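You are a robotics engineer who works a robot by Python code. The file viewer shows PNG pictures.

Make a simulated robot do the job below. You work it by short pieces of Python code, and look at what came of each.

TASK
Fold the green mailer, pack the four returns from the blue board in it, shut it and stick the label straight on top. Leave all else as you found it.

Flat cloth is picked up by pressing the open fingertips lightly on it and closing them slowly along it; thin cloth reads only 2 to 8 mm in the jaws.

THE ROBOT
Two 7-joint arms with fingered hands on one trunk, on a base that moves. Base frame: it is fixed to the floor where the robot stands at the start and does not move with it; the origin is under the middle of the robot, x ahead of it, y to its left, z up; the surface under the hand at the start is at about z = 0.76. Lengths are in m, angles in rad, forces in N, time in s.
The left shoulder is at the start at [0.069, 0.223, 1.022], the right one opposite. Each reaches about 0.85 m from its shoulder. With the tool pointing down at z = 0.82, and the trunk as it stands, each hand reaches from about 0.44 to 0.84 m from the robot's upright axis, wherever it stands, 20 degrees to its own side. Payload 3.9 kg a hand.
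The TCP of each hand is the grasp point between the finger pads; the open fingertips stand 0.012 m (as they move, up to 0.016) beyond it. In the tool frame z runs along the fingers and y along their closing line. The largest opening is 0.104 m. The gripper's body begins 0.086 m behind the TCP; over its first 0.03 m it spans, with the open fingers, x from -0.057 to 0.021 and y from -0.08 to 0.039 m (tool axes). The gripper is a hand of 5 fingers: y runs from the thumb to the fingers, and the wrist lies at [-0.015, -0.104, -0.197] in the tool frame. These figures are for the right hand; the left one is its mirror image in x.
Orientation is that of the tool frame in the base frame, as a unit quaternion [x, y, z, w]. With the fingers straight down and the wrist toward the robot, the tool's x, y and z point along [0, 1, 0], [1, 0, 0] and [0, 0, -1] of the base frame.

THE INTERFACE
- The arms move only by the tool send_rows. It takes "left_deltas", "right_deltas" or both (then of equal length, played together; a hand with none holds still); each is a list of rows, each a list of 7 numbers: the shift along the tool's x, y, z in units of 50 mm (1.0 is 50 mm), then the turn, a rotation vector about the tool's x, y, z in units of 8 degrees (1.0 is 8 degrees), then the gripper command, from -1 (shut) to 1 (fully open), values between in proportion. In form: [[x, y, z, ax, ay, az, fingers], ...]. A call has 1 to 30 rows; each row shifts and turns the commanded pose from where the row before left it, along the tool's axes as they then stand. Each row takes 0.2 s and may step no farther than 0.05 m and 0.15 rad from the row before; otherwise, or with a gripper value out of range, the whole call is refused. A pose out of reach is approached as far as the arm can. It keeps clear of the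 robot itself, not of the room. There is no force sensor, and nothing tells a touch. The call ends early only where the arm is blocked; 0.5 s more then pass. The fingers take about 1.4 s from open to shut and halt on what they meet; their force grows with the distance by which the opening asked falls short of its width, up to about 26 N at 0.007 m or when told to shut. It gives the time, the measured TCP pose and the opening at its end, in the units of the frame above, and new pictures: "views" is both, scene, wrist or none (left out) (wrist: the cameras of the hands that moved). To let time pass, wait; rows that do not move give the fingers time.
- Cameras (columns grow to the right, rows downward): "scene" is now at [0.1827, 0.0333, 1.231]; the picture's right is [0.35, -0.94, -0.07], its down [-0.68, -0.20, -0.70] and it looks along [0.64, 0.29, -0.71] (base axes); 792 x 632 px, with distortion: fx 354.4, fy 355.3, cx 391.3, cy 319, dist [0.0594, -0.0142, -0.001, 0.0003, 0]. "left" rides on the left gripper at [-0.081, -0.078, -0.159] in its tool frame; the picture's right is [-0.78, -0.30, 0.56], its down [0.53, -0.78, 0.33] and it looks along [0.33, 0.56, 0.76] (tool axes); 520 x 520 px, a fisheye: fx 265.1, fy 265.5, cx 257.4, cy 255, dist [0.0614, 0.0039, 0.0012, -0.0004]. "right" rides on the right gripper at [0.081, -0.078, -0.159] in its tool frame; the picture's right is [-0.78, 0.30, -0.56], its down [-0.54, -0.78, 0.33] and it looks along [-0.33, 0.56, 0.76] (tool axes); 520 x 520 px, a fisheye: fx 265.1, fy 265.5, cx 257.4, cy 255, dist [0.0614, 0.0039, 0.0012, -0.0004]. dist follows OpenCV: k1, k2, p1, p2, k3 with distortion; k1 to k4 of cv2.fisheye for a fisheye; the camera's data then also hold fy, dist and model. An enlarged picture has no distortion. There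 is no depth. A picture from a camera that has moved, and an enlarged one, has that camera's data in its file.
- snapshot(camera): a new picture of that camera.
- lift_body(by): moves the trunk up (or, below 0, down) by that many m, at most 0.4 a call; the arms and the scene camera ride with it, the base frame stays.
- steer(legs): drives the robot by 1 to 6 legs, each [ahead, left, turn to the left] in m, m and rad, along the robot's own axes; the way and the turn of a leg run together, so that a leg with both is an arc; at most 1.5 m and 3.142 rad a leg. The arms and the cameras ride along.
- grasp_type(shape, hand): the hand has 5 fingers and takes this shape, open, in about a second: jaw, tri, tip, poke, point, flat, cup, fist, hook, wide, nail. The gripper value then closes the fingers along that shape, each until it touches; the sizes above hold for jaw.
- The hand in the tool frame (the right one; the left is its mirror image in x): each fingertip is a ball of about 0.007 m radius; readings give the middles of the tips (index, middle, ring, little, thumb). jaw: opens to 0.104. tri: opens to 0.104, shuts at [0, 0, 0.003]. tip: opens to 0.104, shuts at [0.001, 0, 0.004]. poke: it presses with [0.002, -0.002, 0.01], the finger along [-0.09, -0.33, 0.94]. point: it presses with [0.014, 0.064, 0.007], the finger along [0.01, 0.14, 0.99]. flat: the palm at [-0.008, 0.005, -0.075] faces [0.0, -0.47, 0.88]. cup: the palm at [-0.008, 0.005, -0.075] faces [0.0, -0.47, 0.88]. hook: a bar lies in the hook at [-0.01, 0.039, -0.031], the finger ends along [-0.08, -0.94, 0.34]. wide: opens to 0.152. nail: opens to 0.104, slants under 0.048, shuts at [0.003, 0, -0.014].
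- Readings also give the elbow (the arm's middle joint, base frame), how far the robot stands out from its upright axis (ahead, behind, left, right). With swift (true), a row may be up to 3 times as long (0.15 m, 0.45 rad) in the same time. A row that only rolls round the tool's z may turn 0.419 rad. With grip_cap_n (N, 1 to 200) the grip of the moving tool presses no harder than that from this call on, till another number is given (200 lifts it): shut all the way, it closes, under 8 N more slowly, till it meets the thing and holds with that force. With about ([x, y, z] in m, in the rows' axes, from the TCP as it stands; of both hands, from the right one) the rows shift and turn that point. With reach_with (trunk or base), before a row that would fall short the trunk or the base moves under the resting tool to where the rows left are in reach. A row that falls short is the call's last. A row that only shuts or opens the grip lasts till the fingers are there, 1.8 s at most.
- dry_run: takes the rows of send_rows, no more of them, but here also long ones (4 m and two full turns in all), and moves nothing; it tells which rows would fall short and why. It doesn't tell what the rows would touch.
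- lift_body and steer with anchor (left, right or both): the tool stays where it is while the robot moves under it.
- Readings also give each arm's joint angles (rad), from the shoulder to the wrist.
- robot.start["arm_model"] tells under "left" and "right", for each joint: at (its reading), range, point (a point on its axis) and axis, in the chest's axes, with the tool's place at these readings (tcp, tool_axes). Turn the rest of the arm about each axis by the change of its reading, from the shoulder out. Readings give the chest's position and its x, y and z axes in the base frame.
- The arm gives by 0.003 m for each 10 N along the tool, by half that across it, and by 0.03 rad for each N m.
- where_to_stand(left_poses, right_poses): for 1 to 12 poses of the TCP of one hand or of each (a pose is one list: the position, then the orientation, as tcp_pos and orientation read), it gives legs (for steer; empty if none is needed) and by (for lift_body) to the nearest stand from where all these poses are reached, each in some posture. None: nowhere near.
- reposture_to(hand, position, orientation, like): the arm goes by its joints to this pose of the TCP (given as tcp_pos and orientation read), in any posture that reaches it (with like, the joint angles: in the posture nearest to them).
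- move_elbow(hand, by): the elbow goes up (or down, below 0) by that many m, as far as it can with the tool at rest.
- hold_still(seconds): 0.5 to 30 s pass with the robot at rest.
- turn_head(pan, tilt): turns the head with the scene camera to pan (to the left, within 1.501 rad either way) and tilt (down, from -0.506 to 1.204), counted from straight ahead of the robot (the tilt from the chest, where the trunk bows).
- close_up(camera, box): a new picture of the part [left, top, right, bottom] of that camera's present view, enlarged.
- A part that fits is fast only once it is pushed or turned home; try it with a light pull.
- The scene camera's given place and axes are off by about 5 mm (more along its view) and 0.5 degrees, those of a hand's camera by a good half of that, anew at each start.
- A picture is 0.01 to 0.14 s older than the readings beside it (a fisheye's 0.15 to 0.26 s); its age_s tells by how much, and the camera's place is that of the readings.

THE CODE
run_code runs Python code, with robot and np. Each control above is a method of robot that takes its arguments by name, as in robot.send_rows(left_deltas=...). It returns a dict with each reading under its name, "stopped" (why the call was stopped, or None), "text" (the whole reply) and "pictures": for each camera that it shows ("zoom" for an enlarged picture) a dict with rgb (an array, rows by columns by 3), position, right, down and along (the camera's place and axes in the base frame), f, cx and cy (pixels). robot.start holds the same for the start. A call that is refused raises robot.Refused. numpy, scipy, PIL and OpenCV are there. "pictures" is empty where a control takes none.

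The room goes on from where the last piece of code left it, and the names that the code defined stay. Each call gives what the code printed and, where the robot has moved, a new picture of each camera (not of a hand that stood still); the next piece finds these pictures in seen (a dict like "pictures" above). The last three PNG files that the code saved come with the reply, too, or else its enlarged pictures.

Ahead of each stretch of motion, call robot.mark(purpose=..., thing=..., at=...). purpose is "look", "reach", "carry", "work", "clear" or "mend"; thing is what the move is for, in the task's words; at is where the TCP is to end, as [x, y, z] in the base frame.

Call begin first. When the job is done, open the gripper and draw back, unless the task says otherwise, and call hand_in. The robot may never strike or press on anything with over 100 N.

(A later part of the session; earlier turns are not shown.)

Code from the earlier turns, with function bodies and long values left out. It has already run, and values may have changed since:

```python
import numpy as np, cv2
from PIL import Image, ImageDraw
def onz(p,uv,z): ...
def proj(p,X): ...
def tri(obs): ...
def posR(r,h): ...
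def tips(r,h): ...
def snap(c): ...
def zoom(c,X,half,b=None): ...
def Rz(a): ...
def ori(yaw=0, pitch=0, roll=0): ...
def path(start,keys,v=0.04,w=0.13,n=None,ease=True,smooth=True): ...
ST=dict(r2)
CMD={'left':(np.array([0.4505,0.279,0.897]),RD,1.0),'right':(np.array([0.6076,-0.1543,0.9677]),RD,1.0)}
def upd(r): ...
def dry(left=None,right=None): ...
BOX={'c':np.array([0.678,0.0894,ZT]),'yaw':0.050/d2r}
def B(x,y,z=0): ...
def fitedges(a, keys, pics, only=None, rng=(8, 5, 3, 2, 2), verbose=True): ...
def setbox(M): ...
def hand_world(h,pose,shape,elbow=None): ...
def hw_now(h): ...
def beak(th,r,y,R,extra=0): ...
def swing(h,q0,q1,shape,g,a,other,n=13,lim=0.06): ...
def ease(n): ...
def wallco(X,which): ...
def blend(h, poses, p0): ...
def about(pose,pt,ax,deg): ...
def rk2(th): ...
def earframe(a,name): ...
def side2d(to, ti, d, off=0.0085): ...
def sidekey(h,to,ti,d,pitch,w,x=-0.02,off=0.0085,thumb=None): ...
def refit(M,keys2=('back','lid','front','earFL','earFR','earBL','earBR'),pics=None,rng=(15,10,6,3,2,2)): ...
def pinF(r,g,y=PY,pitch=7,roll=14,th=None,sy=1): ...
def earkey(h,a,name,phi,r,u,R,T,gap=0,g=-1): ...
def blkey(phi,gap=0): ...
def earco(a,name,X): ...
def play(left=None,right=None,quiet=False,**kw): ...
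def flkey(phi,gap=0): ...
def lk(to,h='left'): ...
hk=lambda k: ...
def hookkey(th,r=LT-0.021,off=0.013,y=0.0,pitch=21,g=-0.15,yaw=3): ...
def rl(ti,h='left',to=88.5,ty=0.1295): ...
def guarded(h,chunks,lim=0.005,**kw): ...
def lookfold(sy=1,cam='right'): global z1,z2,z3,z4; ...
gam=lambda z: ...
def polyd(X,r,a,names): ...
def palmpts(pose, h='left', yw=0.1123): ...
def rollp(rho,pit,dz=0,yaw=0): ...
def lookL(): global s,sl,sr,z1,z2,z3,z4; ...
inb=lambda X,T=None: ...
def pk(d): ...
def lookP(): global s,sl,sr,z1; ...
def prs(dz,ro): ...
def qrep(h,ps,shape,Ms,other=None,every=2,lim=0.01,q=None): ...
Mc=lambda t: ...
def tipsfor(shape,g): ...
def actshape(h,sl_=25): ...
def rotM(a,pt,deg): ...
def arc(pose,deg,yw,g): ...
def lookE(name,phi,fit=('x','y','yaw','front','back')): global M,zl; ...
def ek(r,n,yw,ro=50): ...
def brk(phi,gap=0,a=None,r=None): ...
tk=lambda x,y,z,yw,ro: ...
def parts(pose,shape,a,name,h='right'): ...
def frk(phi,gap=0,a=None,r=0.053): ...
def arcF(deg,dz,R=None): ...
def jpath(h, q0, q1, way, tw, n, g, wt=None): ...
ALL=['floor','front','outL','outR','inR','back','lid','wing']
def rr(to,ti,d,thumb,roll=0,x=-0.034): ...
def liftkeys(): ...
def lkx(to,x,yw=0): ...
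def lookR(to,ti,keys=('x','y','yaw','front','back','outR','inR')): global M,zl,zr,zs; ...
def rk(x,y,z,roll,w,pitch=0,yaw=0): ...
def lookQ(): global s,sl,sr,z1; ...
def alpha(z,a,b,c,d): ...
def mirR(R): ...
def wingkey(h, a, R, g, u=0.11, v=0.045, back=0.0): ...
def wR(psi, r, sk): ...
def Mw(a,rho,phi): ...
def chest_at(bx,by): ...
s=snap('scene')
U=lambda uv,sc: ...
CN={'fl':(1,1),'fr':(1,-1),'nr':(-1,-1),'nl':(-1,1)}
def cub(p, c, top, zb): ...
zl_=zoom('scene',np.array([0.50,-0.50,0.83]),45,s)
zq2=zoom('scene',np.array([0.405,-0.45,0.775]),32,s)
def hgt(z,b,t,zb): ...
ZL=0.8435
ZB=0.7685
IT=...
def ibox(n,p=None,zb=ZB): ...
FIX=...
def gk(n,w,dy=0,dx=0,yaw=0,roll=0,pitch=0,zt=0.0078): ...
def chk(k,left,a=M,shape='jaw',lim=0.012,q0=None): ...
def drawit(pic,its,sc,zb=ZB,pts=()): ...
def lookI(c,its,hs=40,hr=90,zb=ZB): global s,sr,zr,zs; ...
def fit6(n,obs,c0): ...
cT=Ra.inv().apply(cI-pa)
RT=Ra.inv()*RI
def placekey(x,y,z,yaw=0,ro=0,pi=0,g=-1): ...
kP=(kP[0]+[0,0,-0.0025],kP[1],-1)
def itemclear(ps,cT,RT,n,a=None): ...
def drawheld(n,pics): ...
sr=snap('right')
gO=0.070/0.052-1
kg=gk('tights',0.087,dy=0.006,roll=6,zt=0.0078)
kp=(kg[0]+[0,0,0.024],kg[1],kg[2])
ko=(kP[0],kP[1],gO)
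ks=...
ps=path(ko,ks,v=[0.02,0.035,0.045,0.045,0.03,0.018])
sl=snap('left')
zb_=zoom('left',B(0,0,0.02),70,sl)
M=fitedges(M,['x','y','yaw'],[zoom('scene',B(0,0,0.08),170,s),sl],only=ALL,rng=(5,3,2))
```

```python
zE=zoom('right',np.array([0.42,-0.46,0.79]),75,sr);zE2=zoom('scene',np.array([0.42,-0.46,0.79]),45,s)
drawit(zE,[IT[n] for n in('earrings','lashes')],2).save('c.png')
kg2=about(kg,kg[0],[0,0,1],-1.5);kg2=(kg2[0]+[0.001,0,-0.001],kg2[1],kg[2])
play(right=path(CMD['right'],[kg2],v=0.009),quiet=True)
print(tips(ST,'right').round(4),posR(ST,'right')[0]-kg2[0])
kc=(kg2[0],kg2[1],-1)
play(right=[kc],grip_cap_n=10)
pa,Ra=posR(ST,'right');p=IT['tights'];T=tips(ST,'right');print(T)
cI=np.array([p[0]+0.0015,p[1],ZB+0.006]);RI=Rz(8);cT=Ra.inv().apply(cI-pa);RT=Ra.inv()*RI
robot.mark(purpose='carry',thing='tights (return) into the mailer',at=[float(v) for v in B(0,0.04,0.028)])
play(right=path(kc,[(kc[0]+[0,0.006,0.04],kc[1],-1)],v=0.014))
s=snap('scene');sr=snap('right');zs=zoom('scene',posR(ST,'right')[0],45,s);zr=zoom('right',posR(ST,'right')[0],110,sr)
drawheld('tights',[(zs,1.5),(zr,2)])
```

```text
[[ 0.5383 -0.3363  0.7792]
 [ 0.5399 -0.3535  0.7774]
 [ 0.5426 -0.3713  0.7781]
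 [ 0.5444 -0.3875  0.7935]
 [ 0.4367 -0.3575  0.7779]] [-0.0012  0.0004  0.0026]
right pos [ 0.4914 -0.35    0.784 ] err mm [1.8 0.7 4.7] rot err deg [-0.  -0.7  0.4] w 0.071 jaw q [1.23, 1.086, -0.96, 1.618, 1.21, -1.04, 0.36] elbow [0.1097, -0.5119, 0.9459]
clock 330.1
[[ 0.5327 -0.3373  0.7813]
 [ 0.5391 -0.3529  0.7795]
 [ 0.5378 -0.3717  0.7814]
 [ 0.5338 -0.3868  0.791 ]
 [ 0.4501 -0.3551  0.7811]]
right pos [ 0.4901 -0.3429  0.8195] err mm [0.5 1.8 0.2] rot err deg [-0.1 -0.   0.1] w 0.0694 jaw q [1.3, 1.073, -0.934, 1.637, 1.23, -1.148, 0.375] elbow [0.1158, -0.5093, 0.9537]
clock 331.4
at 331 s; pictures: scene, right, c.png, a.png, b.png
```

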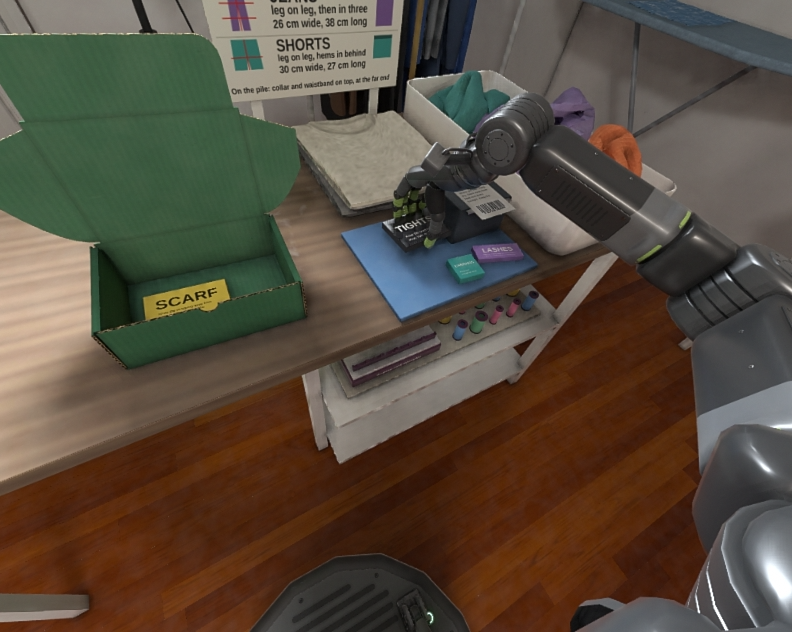

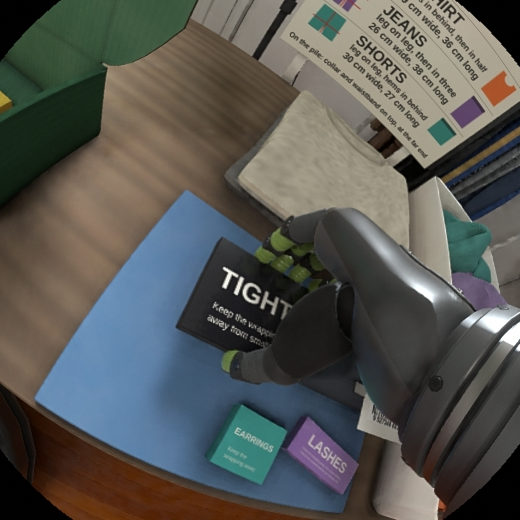

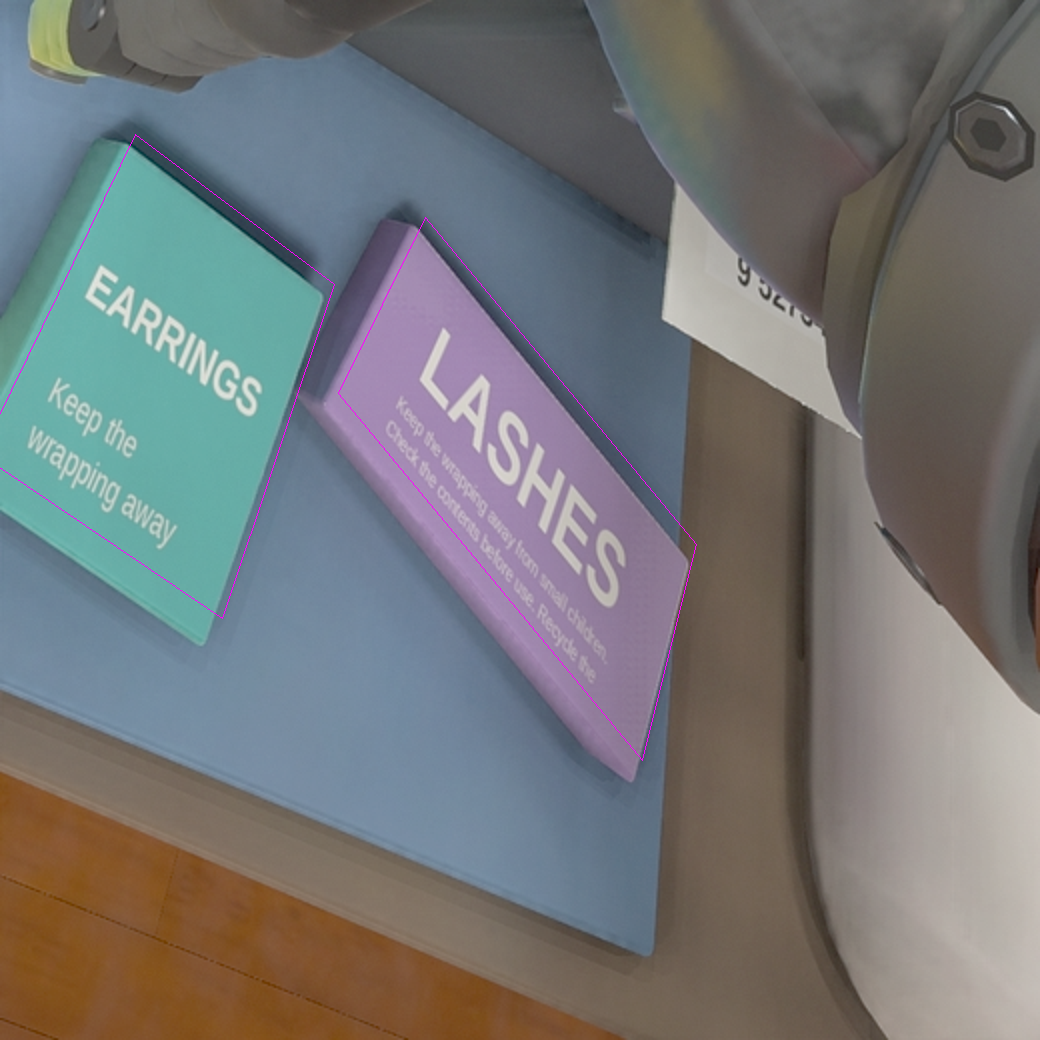

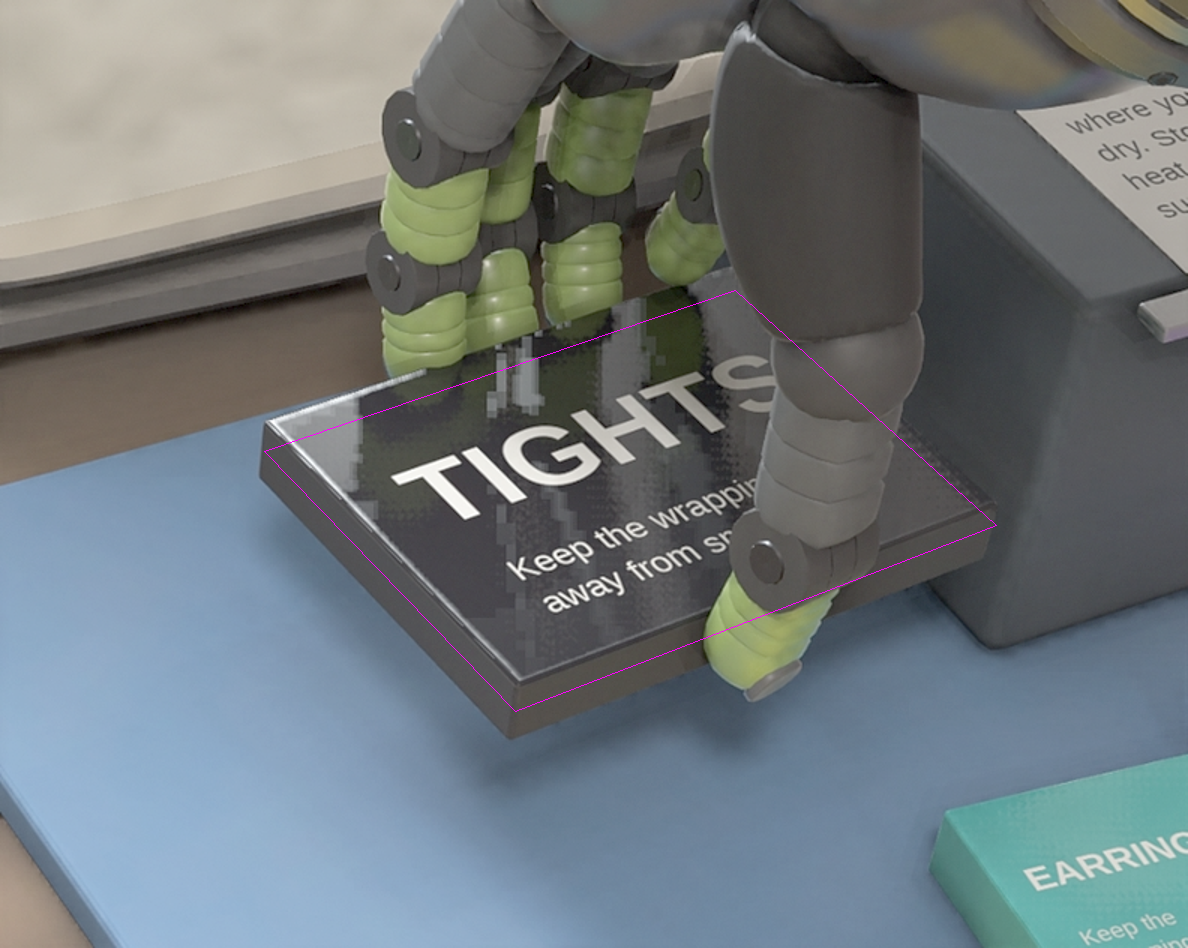

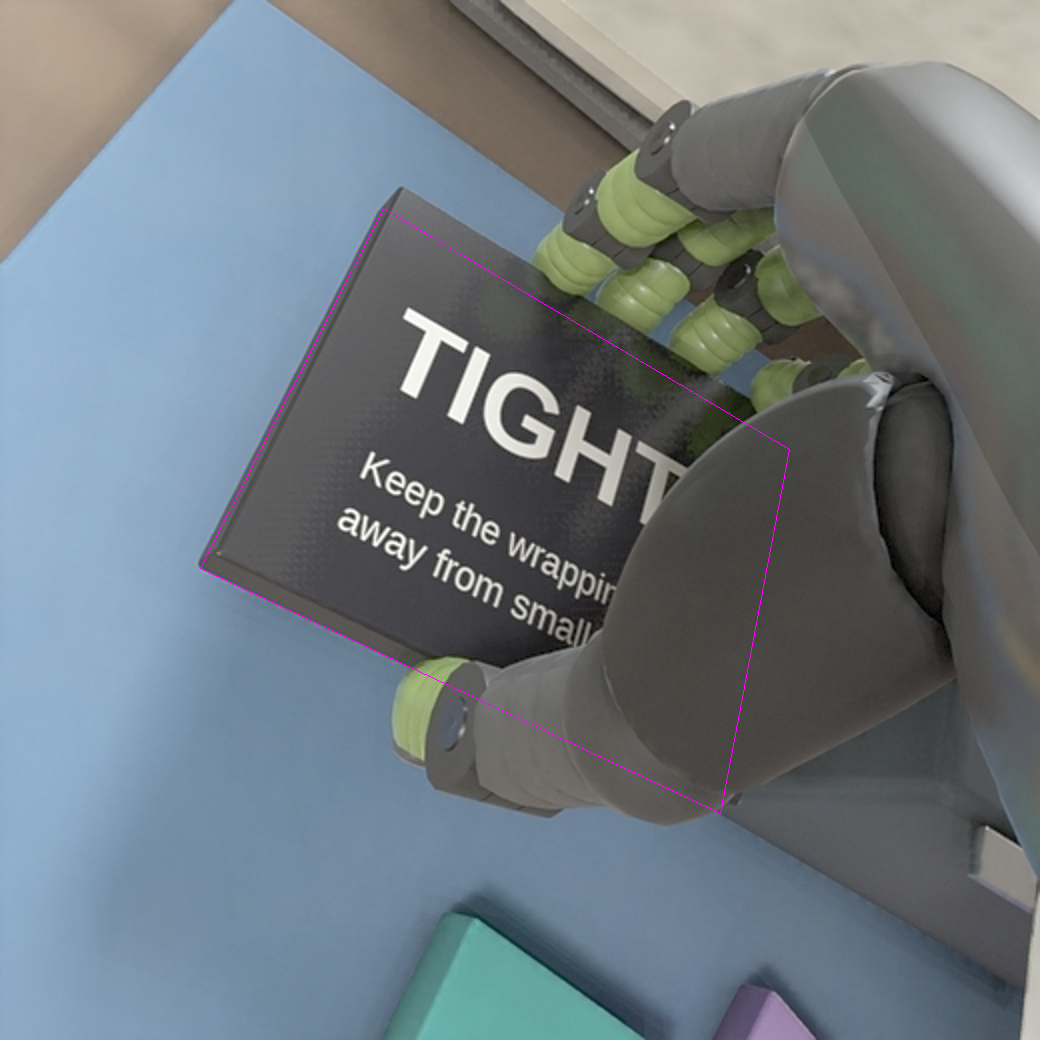

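```python
cI,RI=fit6('tights',[(zs,'fl',1,(267,419)),(zs,'nl',1,(517,682)),(zs,'nr',1,(996,503)),(zs,'fl',0,(259,475)),(zs,'nl',0,(509,739)),(zs,'nr',0,(983,559)),(zr,'fl',1,(402,187)),(zr,'nl',1,(217,553)),(zr,'nl',0,(199,566))],[0.49,-0.35,0.82])
pa,Ra=posR(ST,'right');cT=Ra.inv().apply(cI-pa);RT=Ra.inv()*RI
kP=placekey(0.001,0.031,0.003+0.012+0.006+0.0015);chk((kP[0],kP[1],0.087/0.052-1),[])
c=CMD['right']
ks=[(c[0]+[-0.002,0.03,0.045],c[1],-1),(np.array([0.478,-0.17,0.893]),Rz(-5)*c[1],-1),(kP[0]+[-0.003,-0.04,0.098],kP[1],-1),(kP[0]+[0,-0.002,0.062],kP[1],-1),(kP[0]+[0,0,0.018],kP[1],-1),kP]
ps=path(c,ks,v=[0.03,0.042,0.042,0.03,0.02,0.007])
print(len(ps),itemclear(ps,cT,RT,'tights'));t=dry(right=ps)
OBS=FIX
qs=qrep('right',[(p,R,0.4) for p,R,g in ps],'jaw',M,other=hw_now('left'),every=3,lim=0.012)
if 'every row' in t and itemclear(ps,cT,RT,'tights')[0]>0.015:
    robot.mark(purpose='carry',thing='tights (return) into the mailer',at=[float(v) for v in kP[0]])
    play(right=ps)
```

```text
[ 0.4915 -0.3496  0.8144  7.7529 -0.1092  0.777 ] rms 0.9
[0.4931 0.0353 0.7875] [ 1.48  0.19 -1.28  1.49  0.67 -1.46  1.24] e0 floor:m3 11 | front:t2 11
17 (np.float64(0.028499999999999942), 'inL')
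every row is in reach
right fingertips at the last pose, as now bent (base frame): [[0.535, 0.042, 0.784], [0.537, 0.025, 0.782], [0.536, 0.008, 0.784], [0.53, -0.007, 0.794], [0.451, 0.036, 0.784]]
0 [ 0.489 -0.339  0.834] [ 1.33  1.06 -0.93  1.64  1.23 -1.19  0.39] e0 
3 [ 0.483 -0.256  0.883] [ 1.46  0.92 -0.95  1.76  1.12 -1.38  0.66] e0 
6 [ 0.48  -0.121  0.892] [ 1.55  0.6  -1.05  1.78  0.94 -1.56  1.  ] e0 
9 [ 0.49  -0.002  0.885] [ 1.63  0.27 -1.18  1.58  0.84 -1.6   1.17] e0 
12 [0.493 0.035 0.82 ] [ 1.54  0.19 -1.27  1.5   0.74 -1.5   1.23] e0 
15 [0.493 0.035 0.788] [ 1.49  0.19 -1.31  1.5   0.69 -1.45  1.25] e0 
16 [0.493 0.035 0.788] [ 1.49  0.19 -1.31  1.49  0.69 -1.45  1.25] e0 floor:m3 11
right pos [0.4937 0.0353 0.7873] err mm [ 0.6 -0.  -0.2] rot err deg [ 0.  -0.1 -0.1] w 0.0684 jaw q [1.473, 0.194, -1.279, 1.506, 0.67, -1.468, 1.237] elbow [0.2715, -0.2728, 0.9313]
clock 335.7
at 336 s; pictures: scene, right
```

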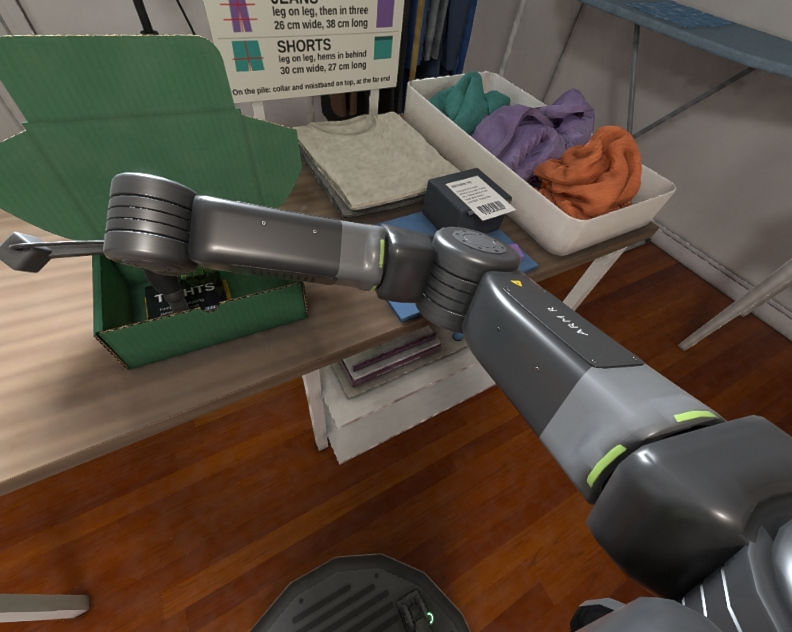

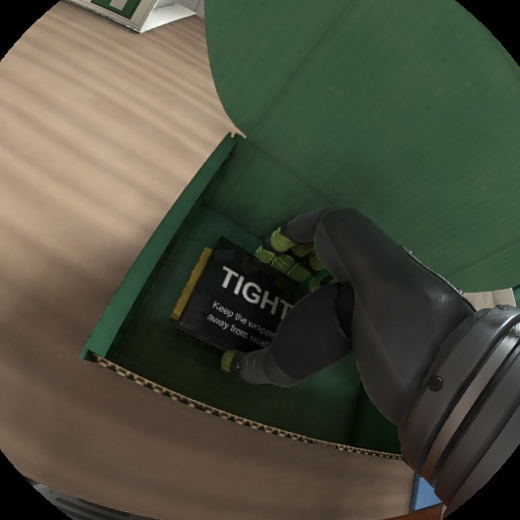

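```python
for n,a,b in[('e fl',(128,142),(88,567)),('e fr',(323,293),(553,457)),('e nr',(205,645),(832,822)),('l fl',(415,228),(583,300)),('l fr',(689,562),(1443,250)),('l nl',(322,403),(708,559))]:
    print(n,tri([(zE,U(a,2)),(zq2,U(b,2))]),onz(zE,U(a,2),0.7825).round(4),onz(zq2,U(b,2),0.7825).round(4))
print('l nr',onz(zE,U((633,781),2),0.781))
print('label nl',tri([(zE,U((663,319),2)),(zl_,U((751,879),2))]),onz(zE,U((663,319),2),ZL),onz(zE,U((862,438),2),ZL))
```

```text
e fl (array([ 0.4294, -0.3828,  0.7849]), [0.0003, 0.0003]) [ 0.4298 -0.3836  0.7825] [ 0.4314 -0.3851  0.7825]
e fr (array([ 0.4265, -0.4316,  0.7851]), [0.0005, 0.0005]) [ 0.4269 -0.4328  0.7825] [ 0.4288 -0.4346  0.7825]
e nr (array([ 0.3772, -0.4285,  0.7858]), [0.0002, 0.0002]) [ 0.3767 -0.4307  0.7825] [ 0.3796 -0.4318  0.7825]
l fl (array([ 0.4456, -0.4491,  0.7831]), [0.0002, 0.0002]) [ 0.4458 -0.4494  0.7825] [ 0.4463 -0.4499  0.7825]
l fr (array([ 0.423 , -0.536 ,  0.7821]), [0.0004, 0.0004]) [ 0.4229 -0.5349  0.7825] [ 0.4231 -0.5362  0.7825]
l nl (array([ 0.4121, -0.4402,  0.7823]), [0.0006, 0.0006]) [ 0.4121 -0.4393  0.7825] [ 0.4121 -0.4407  0.7825]
l nr [ 0.389  -0.5276  0.781 ]
label nl (array([ 0.4402, -0.4441,  0.8464]), [0.0003, 0.0003]) [ 0.441  -0.4471  0.8435] [ 0.4439 -0.4929  0.8435]
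at 336 s; pictures: none, as the robot has not moved
```

```python
ZB=0.7715
IT['earrings']=(0.4033,-0.4057,-3.4,0.049,0.049,0.013);IT['lashes']=(0.4176,-0.4881,-14.6,0.0347,0.0898,0.0105)
FIX=[('board',np.array([0.4685,-0.393,0.766]),3.3,np.array([0.111,0.150,0.0055])),('printer',np.array([0.532,-0.478,0.809]),3.0,np.array([0.059,0.061,0.0375])),
('bar',np.array([0.471,-0.484,0.842]),3.3,np.array([0.005,0.052,0.003])),('label',np.array([0.5005,-0.479,0.8464]),3.3,np.array([0.058,0.0385,0.001])),
('basket',np.array([0.58,-0.73,0.805]),3,np.array([0.20,0.13,0.045])),('clothes',np.array([0.75,-0.42,0.78]),0,np.array([0.13,0.17,0.02]))]
OBS=FIX
def bdist(k,box,shape='jaw'):
    X,r,n=hand_world('right',k,shape);_,c,yaw,hs=box;Y=abs(Rz(-yaw).apply(X-c))-hs;d=np.linalg.norm(np.maximum(Y,0),axis=1)+np.minimum(Y.max(1),0)-r;return round(d.min()*1000),str(n[d.argmin()])
def mind(k,box): return min(bdist((k[0]+[0,0,dz],k[1],k[2]),box) for dz in np.arange(0,0.09,0.005))
for dy,yaw,ro in[(0.008,0,0),(0.012,0,0),(0.012,0,-5),(0.012,8,0),(0.012,8,-5),(0.014,12,-4)]:
    k=gk('earrings',0.064,dy=dy,yaw=yaw,roll=ro);print('earr',dy,yaw,ro,mind(k,FIX[3]),mind(k,FIX[2]),bdist(k,ibox('earrings')),bdist(k,ibox('lashes')))
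for dx,yaw,ro in[(0.0,-90,8),(-0.004,-90,8),(-0.004,-90,12),(-0.004,-84,10),(0.002,-90,12),(0.002,-84,12)]:
    k=gk('lashes',0.104,dx=dx,yaw=yaw,roll=ro);print('lash',dx,yaw,ro,mind(k,FIX[3]),mind(k,FIX[4]),bdist(k,ibox('lashes')),(k[0]+k[1].apply(tipsfor('jaw',1)[0]))[:,2].round(4))
```

```text
earr 0.008 0 0 (-8, 'l1') (8, 'r1') (8, 'i3') (13, 'r3')
earr 0.012 0 0 (-5, 'l1') (9, 'r1') (7, 'i3') (15, 'l3')
earr 0.012 0 -5 (0, 'l1') (11, 'l2') (8, 'i3') (18, 'r3')
earr 0.012 8 0 (-1, 'l1') (5, 'l2') (6, 'i3') (19, 'l3')
earr 0.012 8 -5 (5, 'l1') (5, 'l2') (6, 'i3') (23, 'l3')
earr 0.014 12 -4 (9, 'l1') (5, 'l2') (6, 'i3') (26, 'l3')
lash 0.0 -90 8 (7, 't1') (55, 'i3') (7, 'm3') [0.7811 0.7778 0.7794 0.7961 0.7813]
lash -0.004 -90 8 (10, 't1') (56, 'i3') (7, 'm3') [0.7811 0.7778 0.7794 0.7961 0.7813]
lash -0.004 -90 12 (11, 't3') (56, 'i3') (6, 'm3') [0.7815 0.777  0.7774 0.7929 0.7813]
lash -0.004 -84 10 (16, 't3') (55, 'i3') (6, 'i3') [0.7813 0.7774 0.7784 0.7945 0.7813]
lash 0.002 -90 12 (7, 't2') (55, 'i3') (6, 'm3') [0.7815 0.777  0.7774 0.7929 0.7813]
lash 0.002 -84 12 (11, 't3') (54, 'i3') (6, 'i3') [0.7815 0.777  0.7774 0.7929 0.7813]
at 336 s; pictures: none, as the robot has not moved
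```

```python
gO=0.084/0.052-1;ko=(kP[0],kP[1],gO)
robot.mark(purpose='clear',thing='tights (return)',at=[float(v) for v in kP[0]+[0,0,0.09]])
play(right=[ko],quiet=True)
kg=gk('earrings',0.064,dy=0.003);kp=(kg[0]+[-0.02,0.035,0.05],kg[1],1.0)
ks=[(kP[0]+[-0.001,0,0.028],kP[1],gO),(kP[0]+[-0.005,-0.03,0.088],kP[1],gO),(np.array([0.455,-0.14,0.885]),ori(-1,0,3),0.7),(kp[0]+[0.015,0.07,0.03],kp[1],1.0),kp]
ps=path(ko,ks,v=[0.02,0.035,0.045,0.045,0.035]);print(len(ps))
OBS=FIX+[ibox(n) for n in('earrings','lashes')]
qs=qrep('right',ps,'jaw',M,other=hw_now('left'),every=2,lim=0.012)
robot.mark(purpose='reach',thing='earrings (return)',at=[float(v) for v in kg[0]])
play(right=ps)
upd(robot.grasp_type(shape='tri',hand='right'));CMD['right']=(*CMD['right'][:2],1.0)
print(np.array(ST['right_fingertips']),ST['right_grip_width'])
lookI([0.41,-0.42,0.80],[IT[n] for n in('earrings','lashes')],hs=70,hr=130)
sl=snap('left');zb_=zoom('left',B(0,0,0.02),70,sl)
drawit(zb_,[(*B(0.001,0.031,0)[:2],BOX['yaw'],*IT['tights'][3:])],2,0.776).save('c.png')
```

```text
15
0 [0.493 0.035 0.795] [ 1.48  0.19 -1.27  1.5   0.68 -1.48  1.23] e0 
2 [0.491 0.028 0.846] [ 1.54  0.2  -1.19  1.53  0.73 -1.57  1.19] e0 
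4 [ 0.484 -0.017  0.879] [ 1.57  0.31 -1.13  1.64  0.8  -1.64  1.15] e0 
6 [ 0.465 -0.103  0.884] [ 1.53  0.54 -1.07  1.83  0.87 -1.65  1.09] e0 
8 [ 0.44  -0.184  0.883] [ 1.48  0.78 -1.01  1.98  0.94 -1.63  1.03] e0 
10 [ 0.41  -0.262  0.871] [ 1.4   1.04 -0.96  2.09  1.01 -1.54  0.95] e0 
12 [ 0.391 -0.327  0.854] [ 1.31  1.26 -0.94  2.11  1.06 -1.37  0.86] e0 
14 [ 0.383 -0.368  0.833] [ 1.24  1.39 -0.95  2.09  1.09 -1.21  0.78] e0 
right pos [ 0.3833 -0.3669  0.8341] err mm [-0.2  0.8  0.8] rot err deg [-0.2  0.   0.1] w 0.0989 jaw q [1.257, 1.389, -0.958, 2.096, 1.096, -1.223, 0.784] elbow [0.031, -0.5465, 0.9948]
clock 341.0
[[ 0.0082  0.0581  0.003 ]
 [-0.0091  0.0591  0.0042]
 [-0.0251 -0.0062 -0.0513]
 [-0.0371 -0.0093 -0.0559]
 [-0.0002 -0.0602  0.0025]] 0.0968
[[ 0.4418 -0.3622  0.8309]
 [ 0.4418 -0.3795  0.8297]
 [ 0.3757 -0.3916  0.8853]
 [ 0.3719 -0.4033  0.8899]
 [ 0.3232 -0.3637  0.8314]]
at 347 s; pictures: scene, right, a.png, b.png, c.png
```

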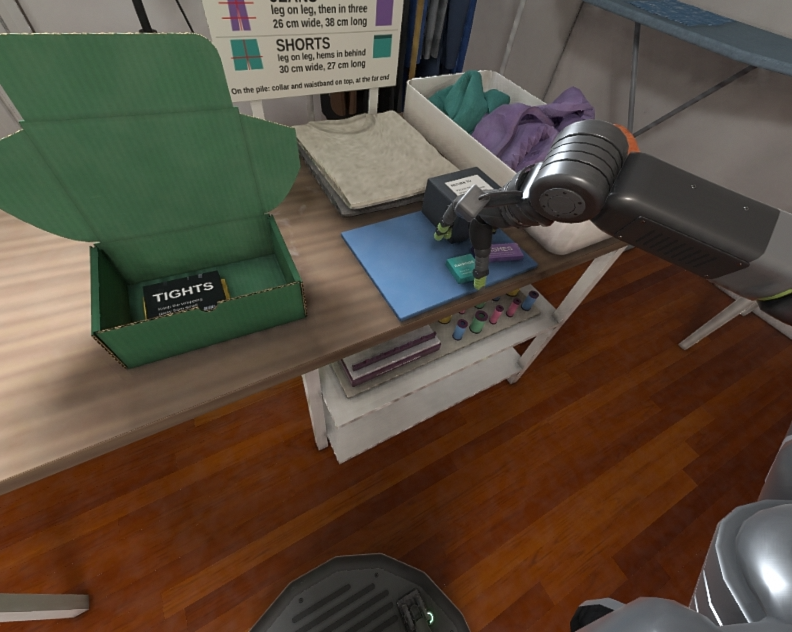

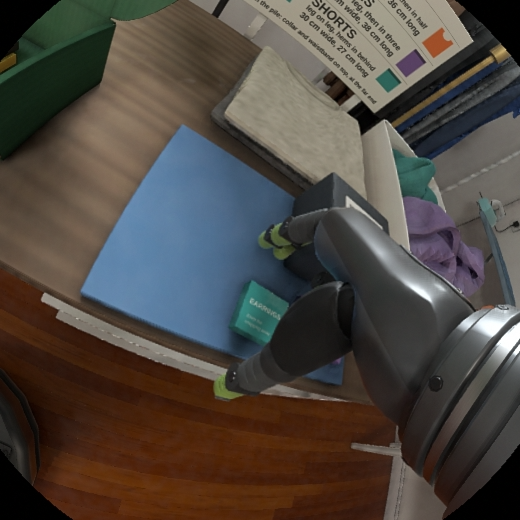

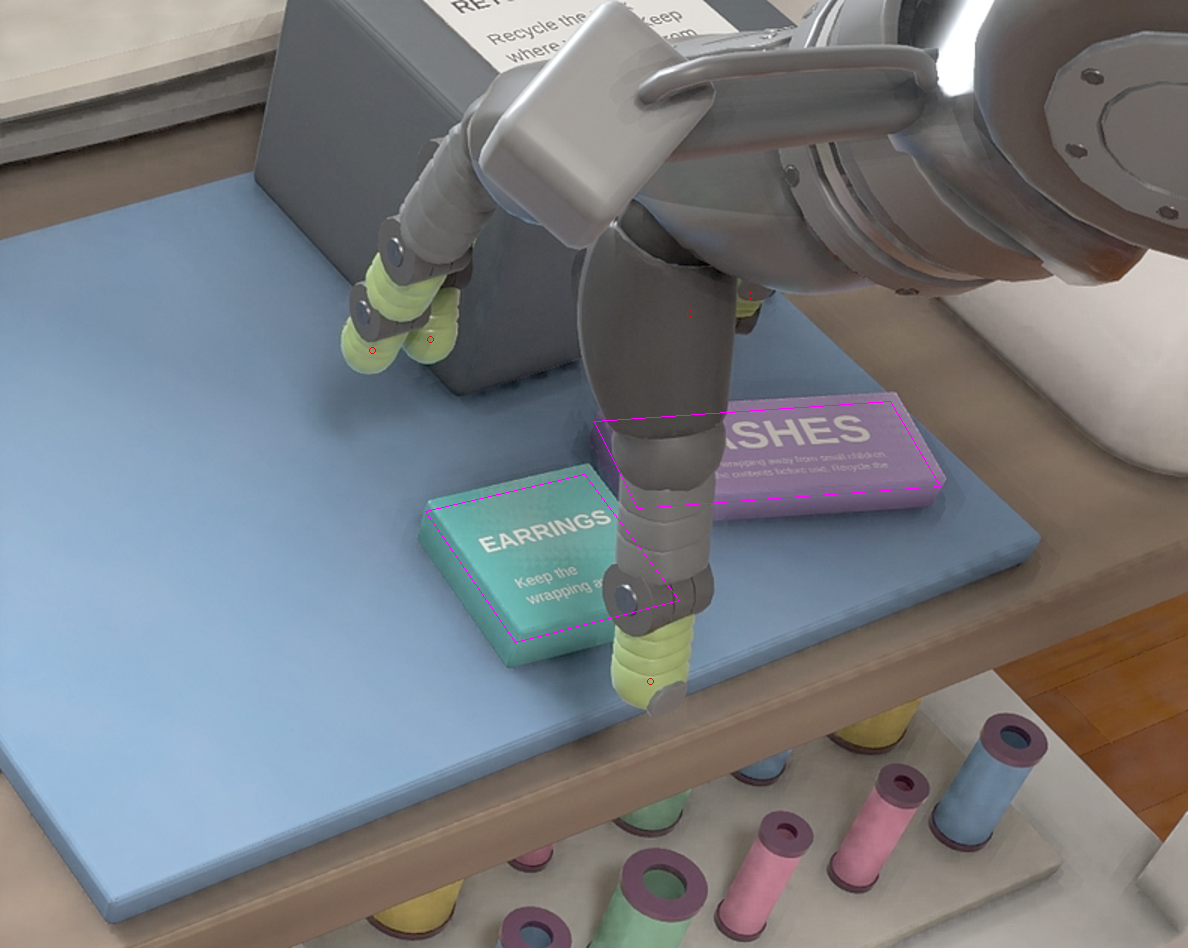

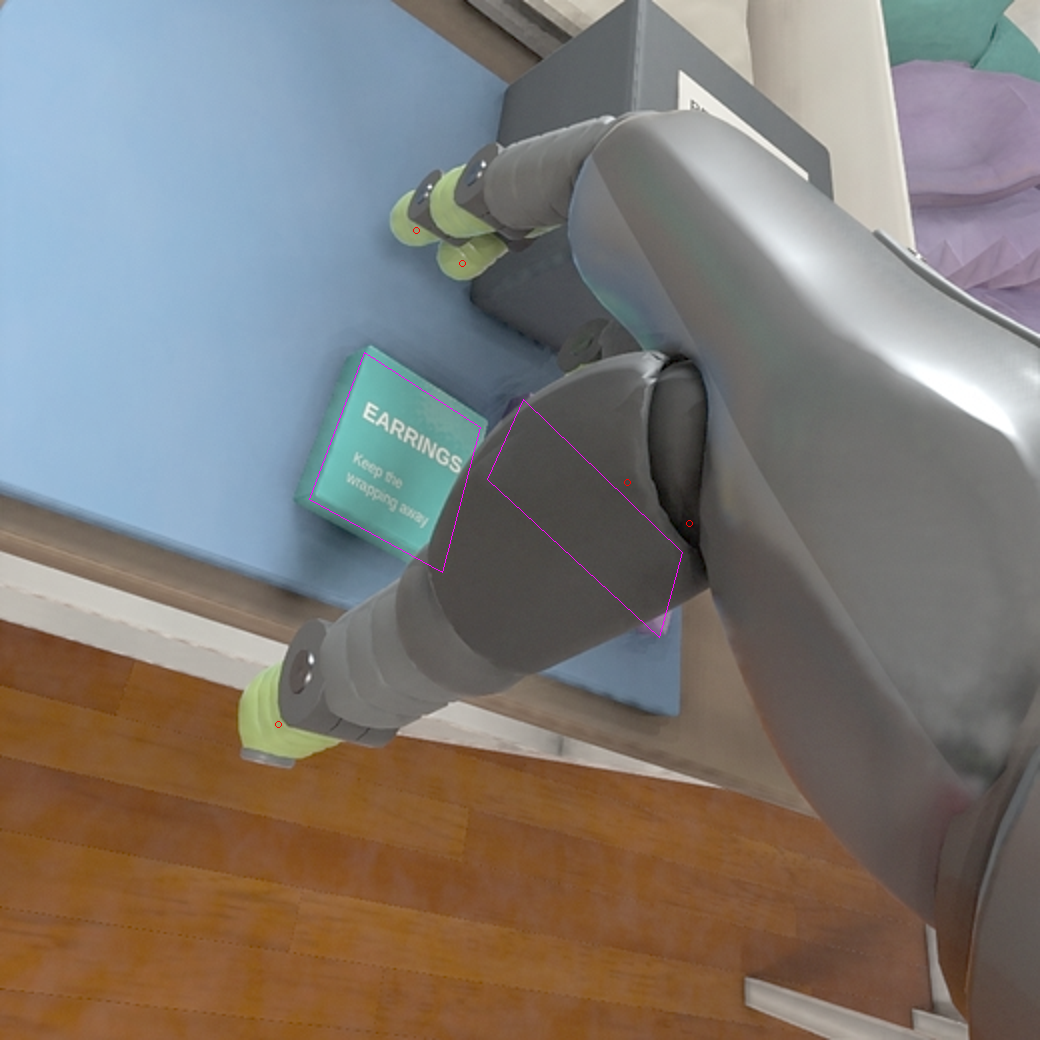

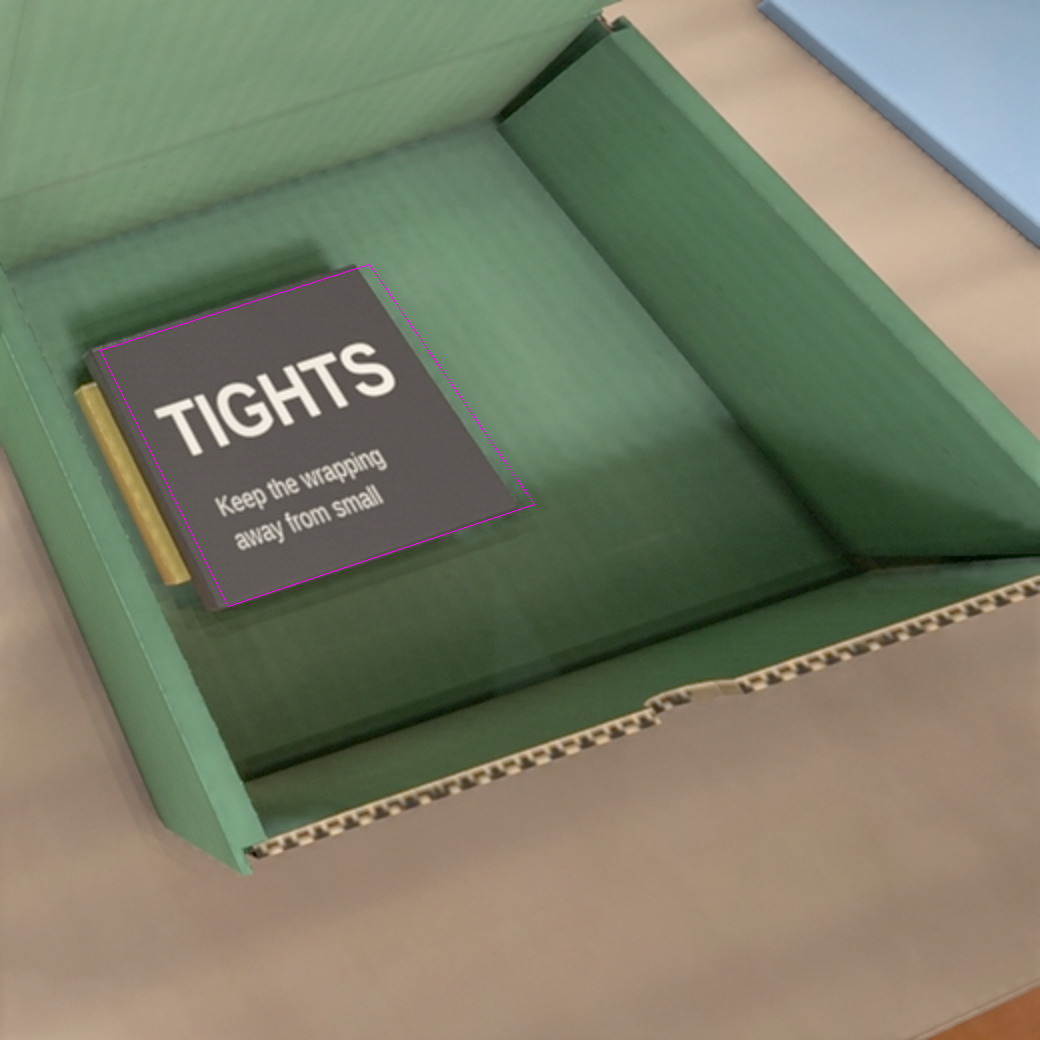

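```python
_tf0=tipsfor
def tipsfor(shape,g):
    if shape=='tri':
        f=(g+1)/2;h=0.052*f+0.007
        return np.array([[0.0082,h,0.0035],[-0.0091,h,0.0042],[-0.0251,-0.0062,-0.0513],[-0.0371,-0.0093,-0.0559],[0,-h-0.001,0.003]]),25-30*f
    return _tf0(shape,g)
IT['earrings']=(0.4048,-0.4062,-3.4,0.049,0.049,0.013);IT['lashes']=(0.419,-0.489,-14.6,0.0347,0.0898,0.0105)
kg=gk('earrings',0.063,dy=0.006,zt=0.0075)
ks=[(kg[0]+[-0.004,0.008,0.024],kg[1],0.4),(kg[0]+[0,0.001,0.010],kg[1],kg[2]),kg]
ps=path(CMD['right'],ks,v=[0.012,0.01,0.007])
for p in ps: print(p[0].round(3),round((p[2]+1)*.052,3),[bdist(p,b,'tri') for b in(FIX[3],FIX[2],ibox('earrings'),ibox('lashes'))])
```

```text
[ 0.387 -0.372  0.83 ] 0.1 [(43, 'l1'), (45, 'm2'), (39, 'm3'), (71, 'm3')]
[ 0.392 -0.379  0.823] 0.091 [(31, 'l1'), (36, 'm2'), (33, 'm3'), (61, 'm3')]
[ 0.397 -0.386  0.816] 0.083 [(21, 'l1'), (29, 'm2'), (26, 'm3'), (52, 'm3')]
[ 0.401 -0.391  0.808] 0.074 [(12, 'l1'), (22, 'm1'), (20, 'm3'), (44, 'm3')]
[ 0.404 -0.396  0.8  ] 0.068 [(6, 'l1'), (17, 'm1'), (14, 'm3'), (36, 'm3')]
[ 0.405 -0.399  0.792] 0.063 [(5, 'l1'), (15, 'm1'), (9, 'm3'), (31, 'm3')]
[ 0.405 -0.4    0.786] 0.063 [(6, 'l1'), (16, 'm1'), (7, 'm3'), (29, 'm3')]
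[ 0.405 -0.4    0.783] 0.063 [(7, 'l1'), (17, 'm1'), (7, 'm3'), (29, 'm3')]
at 347 s; pictures: none, as the robot has not moved
```

```python
kg=gk('earrings',0.063,dy=0.007,dx=-0.001,roll=-8,zt=0.0078)
ks=[(kg[0]+[-0.005,0.009,0.024],kg[1],0.4),(kg[0]+[0,0.001,0.010],kg[1],kg[2]),kg]
ps=path(CMD['right'],ks,v=[0.012,0.01,0.007])
d=[min(bdist(p,b,'tri')[0] for p in ps) for b in(FIX[3],FIX[2],ibox('earrings'),ibox('lashes'))];print(d)
assert d[0]>=11 and d[2]>=4
play(right=ps,quiet=True)
print(tips(ST,'right').round(4),posR(ST,'right')[0]-kg[0])
kc=(kg[0],kg[1],-1)
play(right=[kc],grip_cap_n=8)
pa,Ra=posR(ST,'right');p=IT['earrings'];print(tips(ST,'right'))
cI=np.array([p[0]-0.001,p[1],ZB+0.0065]);RI=Rz(p[2]);cT=Ra.inv().apply(cI-pa);RT=Ra.inv()*RI
robot.mark(purpose='carry',thing='earrings (return) into the mailer',at=[float(v) for v in B(0,-0.05,0.016)])
play(right=path(kc,[(kc[0]+[-0.002,0.003,0.012],kc[1],-1),(kc[0]+[-0.004,0.035,0.045],kc[1],-1)],v=[0.01,0.02]))
s=snap('scene');sr=snap('right');zs=zoom('scene',posR(ST,'right')[0],45,s);zr=zoom('right',posR(ST,'right')[0],110,sr)
drawheld('earrings',[(zs,1.5),(zr,2)])
```

```text
[8, 21, 6, 30]
Traceback (most recent call last):
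  File "code227", line 5, in <module>
    assert d[0]>=11 and d[2]>=4
           ^^^^^^^^^^^^^^^^^^^^
AssertionError
at 347 s; pictures: none, as the robot has not moved
```

```python
for dy,ro,yaw in[(0.008,-8,0),(0.008,-12,0),(0.008,-12,5),(0.009,-14,4)]:
    kg=gk('earrings',0.064,dy=dy,dx=-0.002,roll=ro,yaw=yaw,zt=0.0078)
    ks=[(kg[0]+[-0.006,0.022,0.022],kg[1],0.35),(kg[0]+[0,0.007,0.007],kg[1],kg[2]),kg]
    ps=path(CMD['right'],ks,v=[0.012,0.01,0.007])
    print(dy,ro,yaw,[min(bdist(p,b,'tri') for p in ps) for b in(FIX[3],FIX[2],ibox('earrings'),ibox('lashes'))],(kg[0]+kg[1].apply(tipsfor('tri',kg[2])[0]))[[0,1,4],2])
```

```text
0.008 -8 0 [(10, 'l1'), (25, 'm1'), (5, 'i3'), (31, 'm3')] [0.7787 0.7804 0.7803]
0.008 -12 0 [(12, 'l1'), (27, 'r1'), (5, 'i3'), (31, 'm3')] [0.7781 0.781  0.7803]
0.008 -12 5 [(12, 'l1'), (25, 'l1'), (5, 'i3'), (34, 'm3')] [0.7781 0.781  0.7803]
0.009 -14 4 [(14, 'l1'), (26, 'l1'), (5, 'i3'), (35, 'm3')] [0.7778 0.7813 0.7803]
at 347 s; pictures: none, as the robot has not moved
```

```python
kg=gk('earrings',0.064,dy=0.008,dx=-0.002,roll=-9,zt=0.0080)
ks=[(kg[0]+[-0.006,0.022,0.022],kg[1],0.35),(kg[0]+[0,0.007,0.007],kg[1],kg[2]),kg]
ps=path(CMD['right'],ks,v=[0.012,0.01,0.007])
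robot.mark(purpose='reach',thing='earrings (return)',at=[float(v) for v in kg[0]])
play(right=ps,quiet=True)
print(tips(ST,'right').round(4),posR(ST,'right')[0]-kg[0])
kc=(kg[0],kg[1],-1)
play(right=[kc],grip_cap_n=8)
pa,Ra=posR(ST,'right');p=IT['earrings'];print(tips(ST,'right'))
cI=np.array([p[0]-0.002,p[1],ZB+0.0065]);RI=Rz(p[2]);cT=Ra.inv().apply(cI-pa);RT=Ra.inv()*RI
robot.mark(purpose='carry',thing='earrings (return) into the mailer',at=[float(v) for v in B(0,-0.05,0.016)])
play(right=path(kc,[(kc[0]+[-0.002,0.005,0.012],kc[1],-1),(kc[0]+[-0.003,0.04,0.045],kc[1],-1)],v=[0.01,0.02]))
s=snap('scene');sr=snap('right');zs=zoom('scene',posR(ST,'right')[0],45,s);zr=zoom('right',posR(ST,'right')[0],110,sr)
drawheld('earrings',[(zs,1.5),(zr,2)])
```

```text
[[ 0.4432 -0.3898  0.7781]
 [ 0.442  -0.4081  0.7803]
 [ 0.3955 -0.412   0.842 ]
 [ 0.394  -0.4219  0.8507]
 [ 0.364  -0.3949  0.7804]] [ 0.0005  0.0013 -0.0003]
right pos [ 0.4036 -0.3962  0.7835] err mm [0.3 1.3 0. ] rot err deg [ 0.1 -0.1  0.1] w 0.0452 tri q [1.185, 1.325, -1.025, 2.016, 0.881, -1.204, 0.752] elbow [0.0452, -0.5411, 0.9734]
clock 350.6
[[ 0.4343 -0.3902  0.7777]
 [ 0.4319 -0.4077  0.7819]
 [ 0.3958 -0.412   0.8441]
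 [ 0.3941 -0.4206  0.8526]
 [ 0.3725 -0.3951  0.78  ]]
right pos [ 0.4004 -0.3578  0.8276] err mm [ 0.1 -0.3 -0.9] rot err deg [-0.  -0.   0.1] w 0.0449 tri q [1.323, 1.251, -1.023, 2.089, 0.929, -1.398, 0.801] elbow [0.0706, -0.5329, 0.9776]
clock 352.8
at 353 s; pictures: scene, right, a.png, b.png
```

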